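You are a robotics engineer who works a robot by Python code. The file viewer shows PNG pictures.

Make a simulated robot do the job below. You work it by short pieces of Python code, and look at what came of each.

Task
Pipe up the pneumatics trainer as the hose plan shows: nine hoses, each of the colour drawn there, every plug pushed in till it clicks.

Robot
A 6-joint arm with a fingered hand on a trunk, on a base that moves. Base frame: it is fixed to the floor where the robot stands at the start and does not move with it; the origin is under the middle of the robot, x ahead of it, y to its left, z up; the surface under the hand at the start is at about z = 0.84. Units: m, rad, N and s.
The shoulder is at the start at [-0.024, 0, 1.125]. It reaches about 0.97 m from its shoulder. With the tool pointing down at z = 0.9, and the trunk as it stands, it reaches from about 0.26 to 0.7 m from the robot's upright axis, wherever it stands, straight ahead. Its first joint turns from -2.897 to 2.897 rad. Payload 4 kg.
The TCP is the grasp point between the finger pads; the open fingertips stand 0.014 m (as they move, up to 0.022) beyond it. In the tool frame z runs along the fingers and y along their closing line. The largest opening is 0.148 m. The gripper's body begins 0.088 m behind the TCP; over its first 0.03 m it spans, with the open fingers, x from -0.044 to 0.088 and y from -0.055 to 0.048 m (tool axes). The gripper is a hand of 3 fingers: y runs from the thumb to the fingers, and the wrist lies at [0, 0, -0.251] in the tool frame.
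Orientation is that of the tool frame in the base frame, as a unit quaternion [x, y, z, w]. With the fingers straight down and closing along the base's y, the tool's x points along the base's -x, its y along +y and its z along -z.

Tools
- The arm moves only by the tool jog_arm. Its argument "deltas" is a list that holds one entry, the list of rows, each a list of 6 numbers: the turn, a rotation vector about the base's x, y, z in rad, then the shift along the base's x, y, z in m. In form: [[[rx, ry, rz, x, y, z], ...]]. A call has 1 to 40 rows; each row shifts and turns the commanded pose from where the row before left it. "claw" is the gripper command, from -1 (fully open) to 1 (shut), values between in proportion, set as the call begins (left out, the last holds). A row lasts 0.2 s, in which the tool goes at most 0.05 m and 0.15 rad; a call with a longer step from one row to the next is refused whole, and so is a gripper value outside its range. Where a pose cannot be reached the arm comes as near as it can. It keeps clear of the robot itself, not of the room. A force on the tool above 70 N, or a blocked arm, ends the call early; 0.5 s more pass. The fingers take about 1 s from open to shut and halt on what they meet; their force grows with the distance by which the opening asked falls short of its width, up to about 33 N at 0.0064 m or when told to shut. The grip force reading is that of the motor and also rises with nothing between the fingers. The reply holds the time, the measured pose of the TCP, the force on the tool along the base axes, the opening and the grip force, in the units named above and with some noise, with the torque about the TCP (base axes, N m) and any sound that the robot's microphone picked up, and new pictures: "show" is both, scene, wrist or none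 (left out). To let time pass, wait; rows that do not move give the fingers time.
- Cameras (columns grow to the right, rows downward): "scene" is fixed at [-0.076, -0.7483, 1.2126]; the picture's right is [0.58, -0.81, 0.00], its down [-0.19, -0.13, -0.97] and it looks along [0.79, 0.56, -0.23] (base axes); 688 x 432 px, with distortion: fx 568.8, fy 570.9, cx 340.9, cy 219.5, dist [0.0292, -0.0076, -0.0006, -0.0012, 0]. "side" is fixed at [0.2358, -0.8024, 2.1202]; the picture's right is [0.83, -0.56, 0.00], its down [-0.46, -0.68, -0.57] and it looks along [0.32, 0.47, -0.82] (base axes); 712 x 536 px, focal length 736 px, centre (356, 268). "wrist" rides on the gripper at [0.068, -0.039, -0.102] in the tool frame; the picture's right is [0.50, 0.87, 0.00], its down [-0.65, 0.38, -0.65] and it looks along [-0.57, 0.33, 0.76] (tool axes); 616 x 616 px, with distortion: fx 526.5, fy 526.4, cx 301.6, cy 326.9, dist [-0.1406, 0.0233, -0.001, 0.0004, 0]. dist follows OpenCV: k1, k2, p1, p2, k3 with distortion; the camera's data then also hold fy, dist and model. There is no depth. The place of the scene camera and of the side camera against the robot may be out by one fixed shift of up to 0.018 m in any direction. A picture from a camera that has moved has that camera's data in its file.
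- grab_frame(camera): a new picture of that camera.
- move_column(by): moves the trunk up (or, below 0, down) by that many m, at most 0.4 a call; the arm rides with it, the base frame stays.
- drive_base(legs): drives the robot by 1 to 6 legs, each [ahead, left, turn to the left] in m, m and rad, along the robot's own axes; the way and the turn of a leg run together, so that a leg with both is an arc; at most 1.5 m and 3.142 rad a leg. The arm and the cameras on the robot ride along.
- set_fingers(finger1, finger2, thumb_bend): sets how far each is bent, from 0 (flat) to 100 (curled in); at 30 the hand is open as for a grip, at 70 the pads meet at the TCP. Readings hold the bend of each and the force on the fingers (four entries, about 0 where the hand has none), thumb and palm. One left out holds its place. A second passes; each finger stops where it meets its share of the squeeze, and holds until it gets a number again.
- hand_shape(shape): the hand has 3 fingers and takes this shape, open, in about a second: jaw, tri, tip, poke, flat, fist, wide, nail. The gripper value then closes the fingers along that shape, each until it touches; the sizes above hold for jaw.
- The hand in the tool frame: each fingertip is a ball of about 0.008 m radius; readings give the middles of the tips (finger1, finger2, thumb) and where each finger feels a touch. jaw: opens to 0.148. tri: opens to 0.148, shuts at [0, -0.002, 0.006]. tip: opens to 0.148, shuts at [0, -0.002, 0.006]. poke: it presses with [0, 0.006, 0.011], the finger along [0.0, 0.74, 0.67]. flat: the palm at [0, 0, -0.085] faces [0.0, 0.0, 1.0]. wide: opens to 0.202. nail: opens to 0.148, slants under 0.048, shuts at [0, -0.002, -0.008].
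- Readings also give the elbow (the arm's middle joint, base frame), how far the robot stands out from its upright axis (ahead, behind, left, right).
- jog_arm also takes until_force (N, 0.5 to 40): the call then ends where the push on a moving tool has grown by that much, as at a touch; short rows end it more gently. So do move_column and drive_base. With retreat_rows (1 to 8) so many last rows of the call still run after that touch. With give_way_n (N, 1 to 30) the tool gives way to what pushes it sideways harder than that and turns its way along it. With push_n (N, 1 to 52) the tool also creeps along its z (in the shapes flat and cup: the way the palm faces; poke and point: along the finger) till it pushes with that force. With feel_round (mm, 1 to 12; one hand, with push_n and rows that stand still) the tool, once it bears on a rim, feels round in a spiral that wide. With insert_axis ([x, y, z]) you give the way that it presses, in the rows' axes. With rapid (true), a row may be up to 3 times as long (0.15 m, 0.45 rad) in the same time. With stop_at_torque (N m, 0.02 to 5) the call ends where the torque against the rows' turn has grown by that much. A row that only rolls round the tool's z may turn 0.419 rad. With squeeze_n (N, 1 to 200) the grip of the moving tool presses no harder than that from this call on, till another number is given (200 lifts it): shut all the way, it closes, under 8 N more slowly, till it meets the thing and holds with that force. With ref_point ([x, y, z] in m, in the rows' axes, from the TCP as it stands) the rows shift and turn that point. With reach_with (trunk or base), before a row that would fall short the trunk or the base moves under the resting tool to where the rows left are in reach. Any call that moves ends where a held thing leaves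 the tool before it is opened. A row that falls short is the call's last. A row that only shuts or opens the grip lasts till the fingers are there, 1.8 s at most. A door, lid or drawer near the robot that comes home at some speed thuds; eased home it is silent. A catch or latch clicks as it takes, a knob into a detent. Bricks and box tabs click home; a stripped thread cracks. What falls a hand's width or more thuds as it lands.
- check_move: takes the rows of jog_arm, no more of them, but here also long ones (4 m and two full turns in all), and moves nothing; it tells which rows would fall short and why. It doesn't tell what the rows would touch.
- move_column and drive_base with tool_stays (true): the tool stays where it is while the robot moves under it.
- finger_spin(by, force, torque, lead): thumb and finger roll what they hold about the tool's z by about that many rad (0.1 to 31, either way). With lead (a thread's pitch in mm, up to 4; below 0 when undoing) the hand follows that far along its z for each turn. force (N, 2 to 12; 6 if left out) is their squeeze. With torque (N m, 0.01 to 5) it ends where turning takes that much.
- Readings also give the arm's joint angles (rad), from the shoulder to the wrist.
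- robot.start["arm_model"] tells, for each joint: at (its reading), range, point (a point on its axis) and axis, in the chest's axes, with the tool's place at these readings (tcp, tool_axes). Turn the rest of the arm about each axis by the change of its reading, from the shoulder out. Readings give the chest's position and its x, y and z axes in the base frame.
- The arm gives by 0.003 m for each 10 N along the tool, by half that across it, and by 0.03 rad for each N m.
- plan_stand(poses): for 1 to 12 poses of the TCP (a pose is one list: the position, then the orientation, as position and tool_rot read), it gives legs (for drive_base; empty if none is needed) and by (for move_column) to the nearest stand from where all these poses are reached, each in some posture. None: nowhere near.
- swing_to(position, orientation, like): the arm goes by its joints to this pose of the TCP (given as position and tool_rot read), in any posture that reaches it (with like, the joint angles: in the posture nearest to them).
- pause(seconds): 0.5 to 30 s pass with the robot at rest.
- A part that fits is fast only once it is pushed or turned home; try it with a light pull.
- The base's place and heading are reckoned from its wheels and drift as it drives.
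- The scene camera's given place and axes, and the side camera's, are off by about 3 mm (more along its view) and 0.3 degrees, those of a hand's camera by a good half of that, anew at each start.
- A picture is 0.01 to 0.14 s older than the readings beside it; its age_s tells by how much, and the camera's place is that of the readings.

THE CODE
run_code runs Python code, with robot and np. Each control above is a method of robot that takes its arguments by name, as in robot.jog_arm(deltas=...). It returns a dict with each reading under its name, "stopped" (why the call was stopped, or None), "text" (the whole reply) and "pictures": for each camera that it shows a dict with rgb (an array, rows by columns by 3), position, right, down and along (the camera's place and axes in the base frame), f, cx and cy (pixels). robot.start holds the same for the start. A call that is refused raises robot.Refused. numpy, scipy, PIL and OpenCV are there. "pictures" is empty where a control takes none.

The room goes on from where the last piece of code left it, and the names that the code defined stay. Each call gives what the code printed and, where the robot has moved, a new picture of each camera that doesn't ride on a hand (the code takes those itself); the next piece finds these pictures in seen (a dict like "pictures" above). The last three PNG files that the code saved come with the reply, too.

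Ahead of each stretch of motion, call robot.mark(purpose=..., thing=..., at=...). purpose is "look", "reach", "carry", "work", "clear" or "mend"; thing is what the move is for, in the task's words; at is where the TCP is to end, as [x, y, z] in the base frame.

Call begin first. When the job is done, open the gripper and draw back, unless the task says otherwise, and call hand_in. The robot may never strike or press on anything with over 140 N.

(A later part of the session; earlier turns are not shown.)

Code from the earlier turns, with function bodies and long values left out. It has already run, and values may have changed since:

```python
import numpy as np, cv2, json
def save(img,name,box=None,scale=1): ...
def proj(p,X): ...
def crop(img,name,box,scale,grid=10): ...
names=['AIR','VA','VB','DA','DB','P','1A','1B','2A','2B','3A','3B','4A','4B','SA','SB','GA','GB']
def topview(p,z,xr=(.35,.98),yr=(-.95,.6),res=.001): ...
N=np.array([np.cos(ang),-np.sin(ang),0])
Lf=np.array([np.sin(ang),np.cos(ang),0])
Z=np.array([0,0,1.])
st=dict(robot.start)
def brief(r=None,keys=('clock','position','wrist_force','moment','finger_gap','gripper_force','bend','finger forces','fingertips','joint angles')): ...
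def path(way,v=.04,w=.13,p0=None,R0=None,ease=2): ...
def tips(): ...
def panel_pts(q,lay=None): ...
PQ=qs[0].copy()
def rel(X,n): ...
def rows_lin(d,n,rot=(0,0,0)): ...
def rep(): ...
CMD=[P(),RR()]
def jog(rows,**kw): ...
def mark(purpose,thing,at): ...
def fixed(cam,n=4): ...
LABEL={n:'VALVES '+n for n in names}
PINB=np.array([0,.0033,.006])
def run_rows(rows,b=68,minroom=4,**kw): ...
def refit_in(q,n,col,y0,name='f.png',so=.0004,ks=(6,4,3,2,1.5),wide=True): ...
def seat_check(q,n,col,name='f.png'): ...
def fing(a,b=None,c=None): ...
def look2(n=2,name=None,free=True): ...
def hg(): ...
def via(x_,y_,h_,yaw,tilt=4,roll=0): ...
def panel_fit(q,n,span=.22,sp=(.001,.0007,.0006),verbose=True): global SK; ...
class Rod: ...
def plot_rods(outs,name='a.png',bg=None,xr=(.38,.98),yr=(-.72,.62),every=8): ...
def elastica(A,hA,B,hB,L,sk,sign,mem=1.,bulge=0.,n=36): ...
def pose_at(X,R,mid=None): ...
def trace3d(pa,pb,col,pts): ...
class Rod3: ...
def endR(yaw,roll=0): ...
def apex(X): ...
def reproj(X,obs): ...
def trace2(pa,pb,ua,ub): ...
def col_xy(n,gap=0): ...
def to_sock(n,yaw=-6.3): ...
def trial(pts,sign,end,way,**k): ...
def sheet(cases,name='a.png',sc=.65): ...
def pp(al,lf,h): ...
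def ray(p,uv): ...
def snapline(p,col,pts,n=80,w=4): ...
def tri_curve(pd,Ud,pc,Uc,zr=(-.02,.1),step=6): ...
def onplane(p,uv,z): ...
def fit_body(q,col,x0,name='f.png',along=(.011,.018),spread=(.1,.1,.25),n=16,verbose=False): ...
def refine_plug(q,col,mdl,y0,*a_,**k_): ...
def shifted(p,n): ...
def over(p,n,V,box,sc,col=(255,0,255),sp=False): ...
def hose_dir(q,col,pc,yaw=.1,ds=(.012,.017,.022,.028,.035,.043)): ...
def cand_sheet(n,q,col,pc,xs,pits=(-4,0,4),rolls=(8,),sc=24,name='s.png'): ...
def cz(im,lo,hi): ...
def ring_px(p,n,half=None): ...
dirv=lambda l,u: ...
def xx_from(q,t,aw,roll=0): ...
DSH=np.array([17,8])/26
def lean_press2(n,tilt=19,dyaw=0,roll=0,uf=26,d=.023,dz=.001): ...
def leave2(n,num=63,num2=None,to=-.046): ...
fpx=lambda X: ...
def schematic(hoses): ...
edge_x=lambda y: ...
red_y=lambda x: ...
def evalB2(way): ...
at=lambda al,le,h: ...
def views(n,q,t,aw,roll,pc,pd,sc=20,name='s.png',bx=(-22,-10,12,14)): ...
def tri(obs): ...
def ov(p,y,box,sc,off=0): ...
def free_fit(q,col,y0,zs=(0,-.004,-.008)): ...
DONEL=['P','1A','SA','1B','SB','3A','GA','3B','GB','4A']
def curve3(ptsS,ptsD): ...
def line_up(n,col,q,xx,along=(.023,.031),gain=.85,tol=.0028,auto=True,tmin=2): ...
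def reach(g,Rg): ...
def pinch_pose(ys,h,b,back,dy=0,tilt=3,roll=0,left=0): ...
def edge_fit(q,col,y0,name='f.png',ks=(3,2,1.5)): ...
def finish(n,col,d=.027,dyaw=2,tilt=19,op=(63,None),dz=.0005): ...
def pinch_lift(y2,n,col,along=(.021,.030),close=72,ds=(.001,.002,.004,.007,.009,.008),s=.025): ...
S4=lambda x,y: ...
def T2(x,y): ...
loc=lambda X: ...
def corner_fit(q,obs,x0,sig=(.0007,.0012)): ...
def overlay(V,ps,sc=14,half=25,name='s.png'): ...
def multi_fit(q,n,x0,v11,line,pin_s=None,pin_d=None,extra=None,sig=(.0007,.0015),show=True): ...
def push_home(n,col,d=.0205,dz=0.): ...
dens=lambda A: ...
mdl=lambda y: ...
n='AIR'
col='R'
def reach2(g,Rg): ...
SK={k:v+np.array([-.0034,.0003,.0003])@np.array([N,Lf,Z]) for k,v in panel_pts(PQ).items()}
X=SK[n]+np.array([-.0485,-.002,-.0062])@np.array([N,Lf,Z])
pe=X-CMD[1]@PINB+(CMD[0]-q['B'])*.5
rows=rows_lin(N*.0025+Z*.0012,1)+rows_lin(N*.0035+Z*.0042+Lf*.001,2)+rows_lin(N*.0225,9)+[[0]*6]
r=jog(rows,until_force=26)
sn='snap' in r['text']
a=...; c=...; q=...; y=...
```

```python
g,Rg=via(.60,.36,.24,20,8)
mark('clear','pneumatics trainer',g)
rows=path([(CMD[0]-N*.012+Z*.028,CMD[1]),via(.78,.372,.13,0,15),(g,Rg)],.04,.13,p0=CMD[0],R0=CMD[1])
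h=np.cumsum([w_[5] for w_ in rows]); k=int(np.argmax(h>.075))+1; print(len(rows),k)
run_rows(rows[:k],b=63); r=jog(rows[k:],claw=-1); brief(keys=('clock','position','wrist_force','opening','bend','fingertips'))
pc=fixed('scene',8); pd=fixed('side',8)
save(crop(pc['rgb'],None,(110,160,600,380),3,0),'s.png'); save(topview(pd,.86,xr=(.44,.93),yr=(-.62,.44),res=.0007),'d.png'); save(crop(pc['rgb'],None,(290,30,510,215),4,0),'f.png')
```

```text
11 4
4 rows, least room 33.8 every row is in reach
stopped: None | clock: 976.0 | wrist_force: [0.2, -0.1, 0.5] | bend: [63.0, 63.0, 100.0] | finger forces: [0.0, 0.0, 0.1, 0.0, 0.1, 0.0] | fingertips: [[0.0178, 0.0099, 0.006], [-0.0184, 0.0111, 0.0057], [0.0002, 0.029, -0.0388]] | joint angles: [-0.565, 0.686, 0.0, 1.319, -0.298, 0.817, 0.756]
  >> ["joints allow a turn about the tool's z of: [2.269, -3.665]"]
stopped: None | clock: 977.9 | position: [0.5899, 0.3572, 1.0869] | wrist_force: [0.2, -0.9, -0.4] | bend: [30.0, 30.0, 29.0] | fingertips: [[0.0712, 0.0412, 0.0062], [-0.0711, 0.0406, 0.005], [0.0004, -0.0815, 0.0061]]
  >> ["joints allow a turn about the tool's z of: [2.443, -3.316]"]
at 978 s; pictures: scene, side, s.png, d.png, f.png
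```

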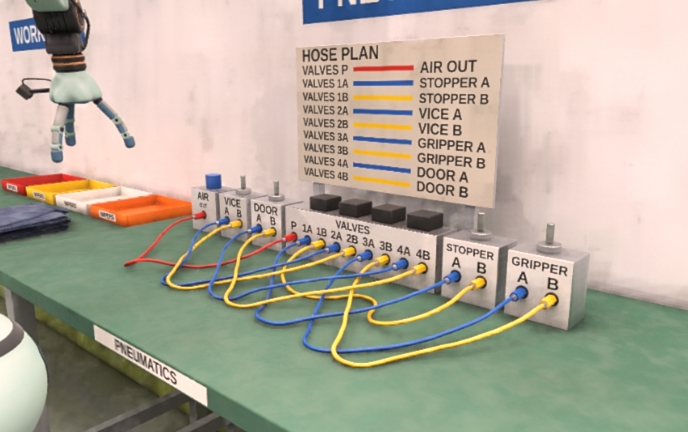

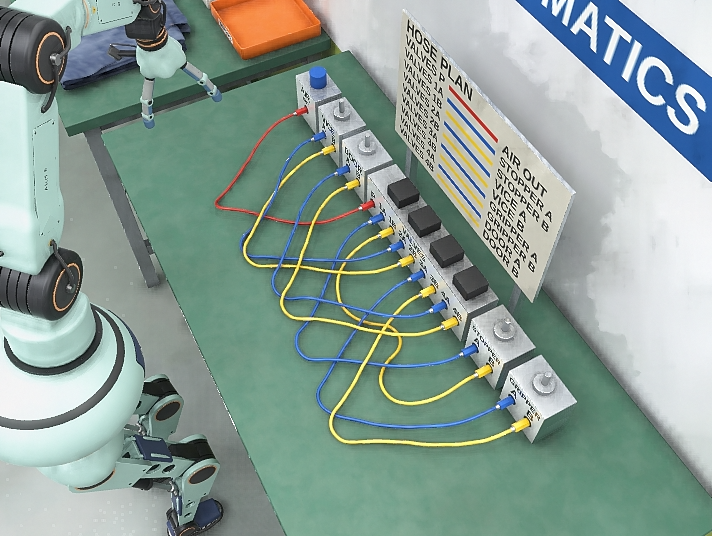

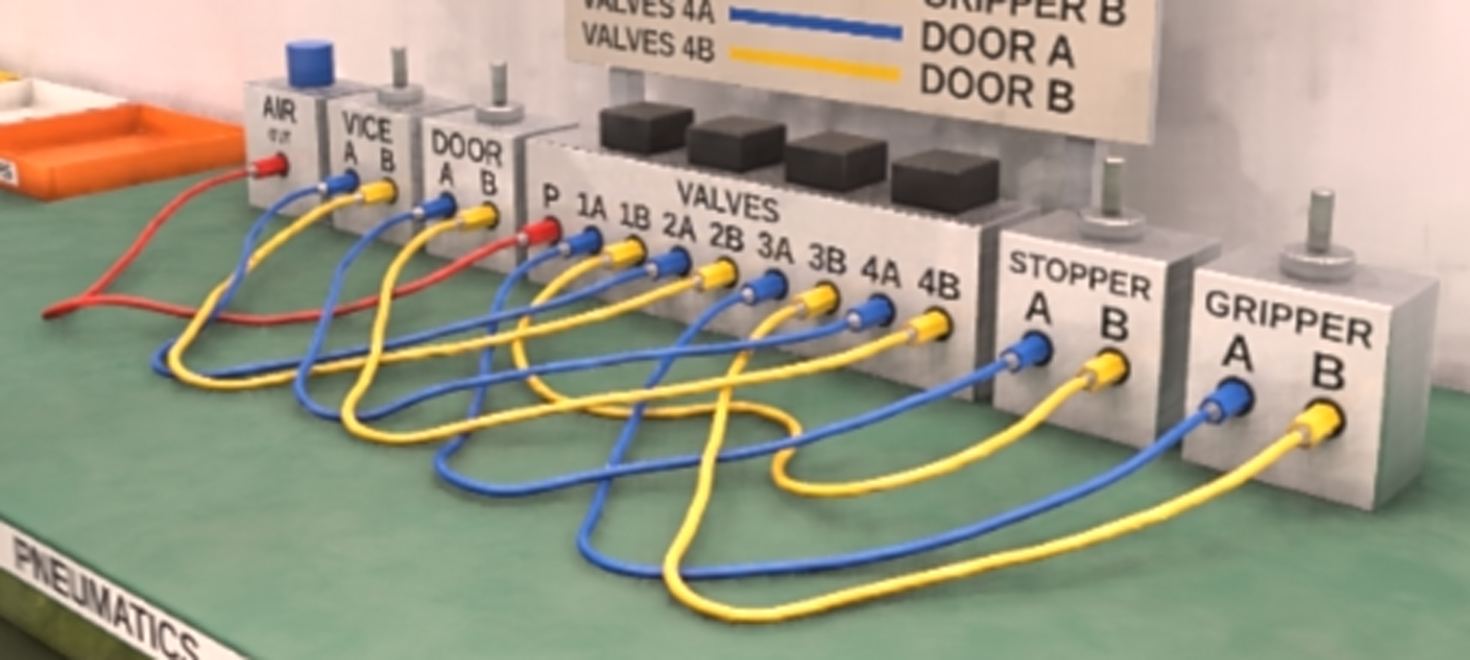

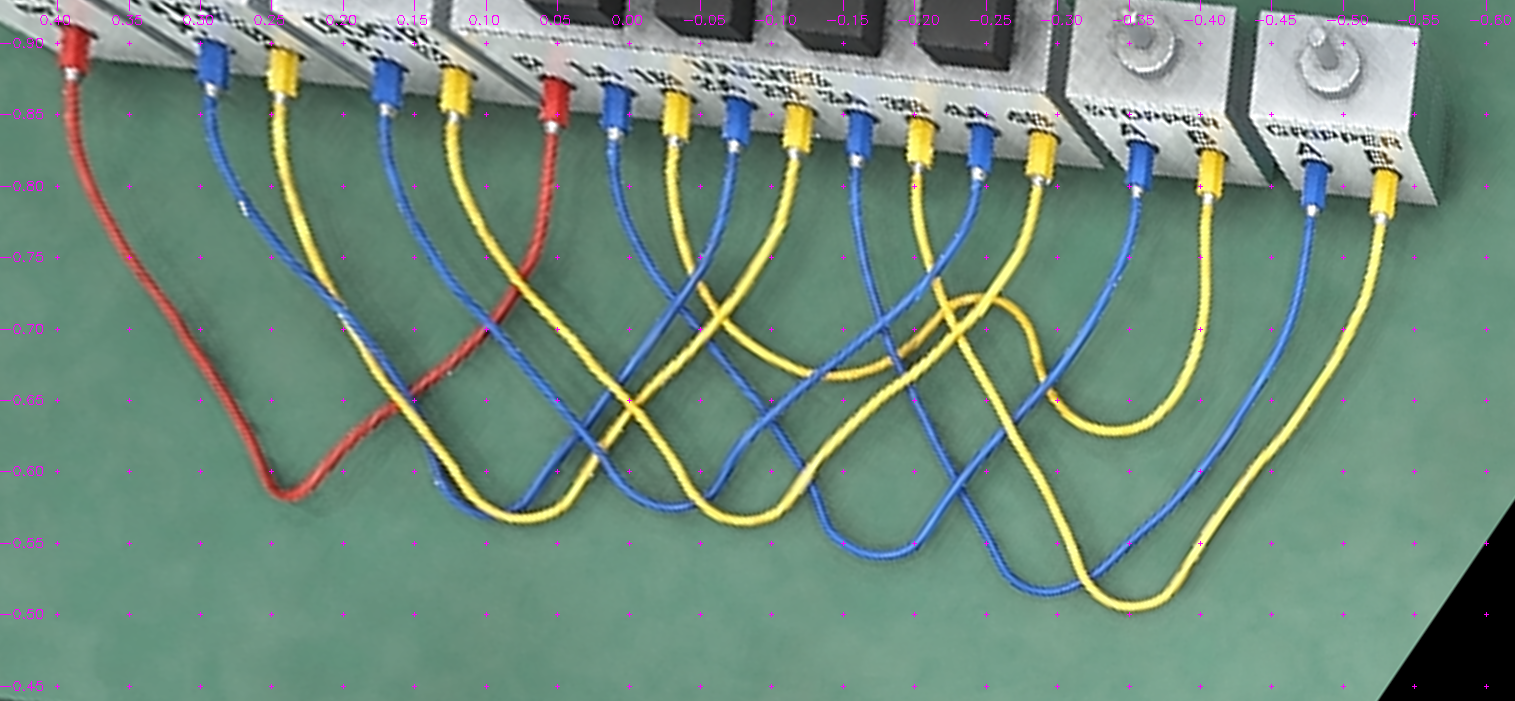

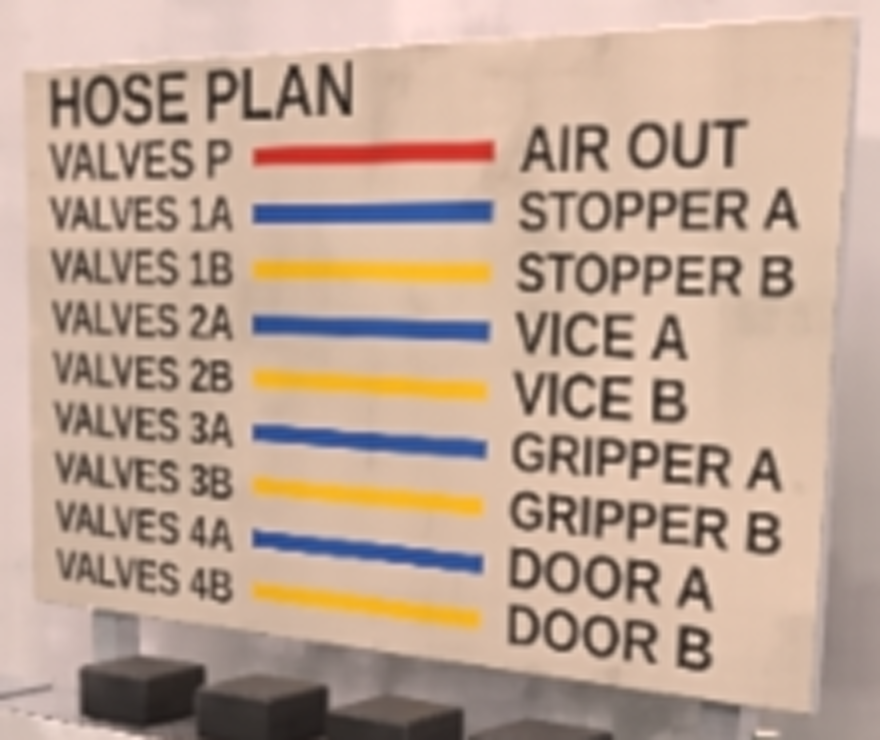

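```python
pd=fixed('side',16); pc=fixed('scene',16)
SK={k:v+np.array([-.002,.0002,.0003])@np.array([N,Lf,Z]) for k,v in panel_pts(PQ).items()}
ns=np.arange(.012,-.06,-.0002); ls=np.arange(.016,-.016,-.0002); strips=[]; out=[]
for m in names:
    X=SK[m]+ns[:,None,None]*N+ls[None,:,None]*Lf; uv=(proj(pd,X.reshape(-1,3))+DSH).reshape(len(ns),len(ls),2).astype(np.float32)
    im=cv2.remap(pd['rgb'],uv[...,0],uv[...,1],cv2.INTER_CUBIC); f=im.astype(float)
    w=np.clip(f.min(2)-150,0,None)*((ns<-.022)&(ns>-.045))[:,None]*(abs(ls)<.008)[None]
    cN=(w.sum(1)*ns).sum()/max(w.sum(),1e-9); out.append((m,round(cN*1e3,1)))
    im=im.copy(); i=int((.012+.0285)/.0002); cv2.line(im,(0,i),(14,i),(255,0,255),1); cv2.line(im,(145,i),(160,i),(255,0,255),1); cv2.putText(im,m,(4,350),0,.7,(255,255,255),2); strips.append(im)
print(out); print(DONEL)
save(np.vstack([np.hstack(strips[:9]),np.hstack(strips[9:])]),'s.png')
s0=robot.start['pictures'] if 'pictures' in robot.start else None
if s0: save(np.hstack([s0['side']['rgb'],pd['rgb']]) if 'side' in s0 else np.hstack([s0['scene']['rgb'],pc['rgb']]),'d.png')
```

```text
[('AIR', np.float64(-30.4)), ('VA', np.float64(-30.4)), ('VB', np.float64(-30.6)), ('DA', np.float64(-31.0)), ('DB', np.float64(-31.1)), ('P', np.float64(-30.0)), ('1A', np.float64(-30.1)), ('1B', np.float64(-30.8)), ('2A', np.float64(-29.4)), ('2B', np.float64(-30.7)), ('3A', np.float64(-29.9)), ('3B', np.float64(-30.0)), ('4A', np.float64(-29.9)), ('4B', np.float64(-30.2)), ('SA', np.float64(-29.7)), ('SB', np.float64(-29.4)), ('GA', np.float64(-29.5)), ('GB', np.float64(-30.0))]
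['P', '1A', 'SA', '1B', 'SB', '3A', 'GA', '3B', 'GB', '4A', '2A', '2B', 'VB', 'VA', '4B', 'DB', 'DA', 'AIR']
at 978 s; pictures: s.png, d.png
```

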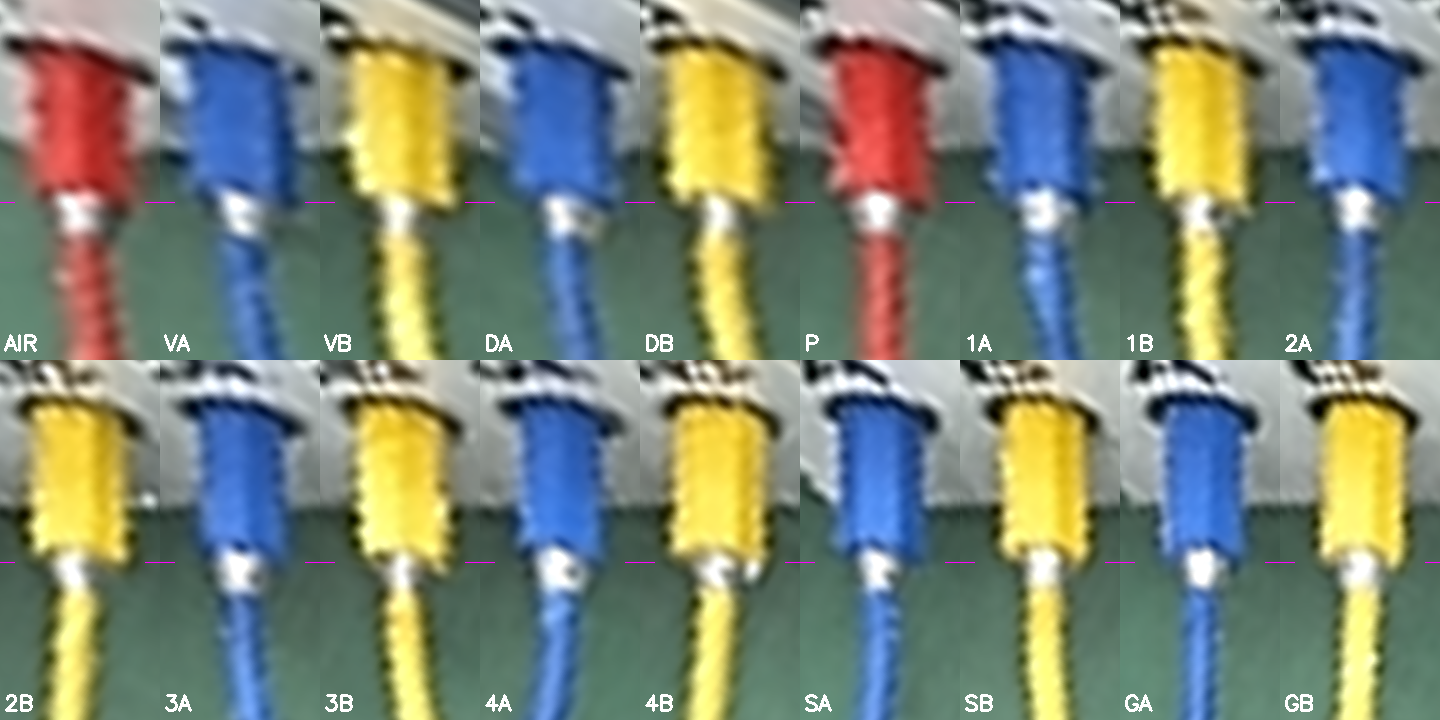

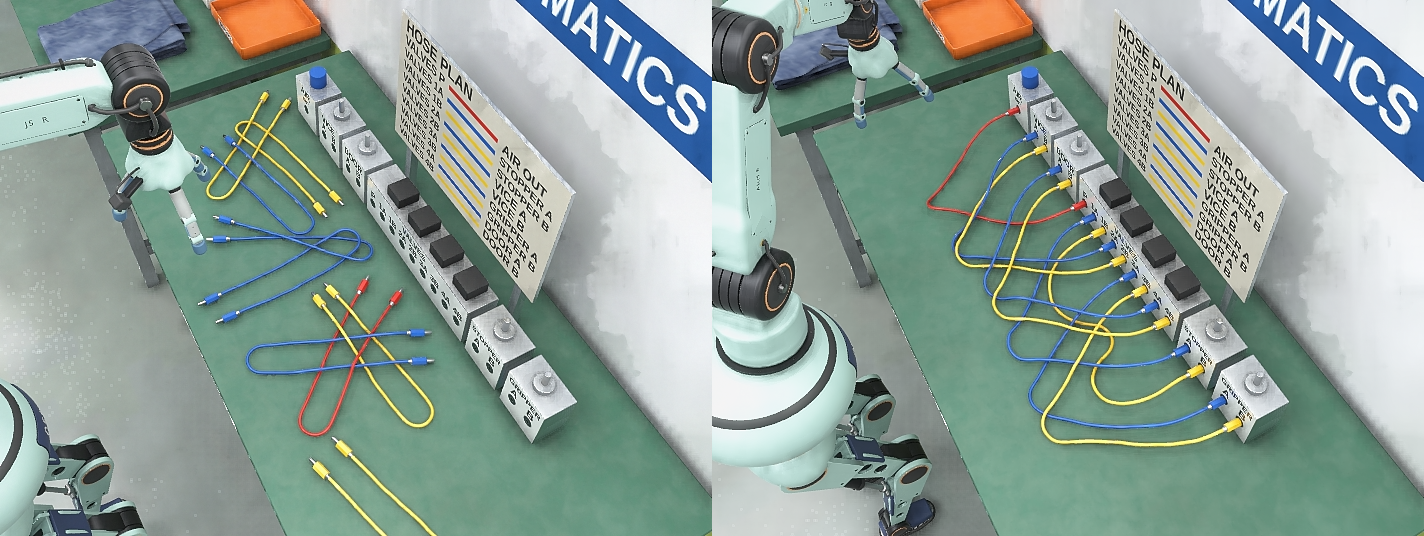

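Request:
hand_in()

```text
Handed in.
```

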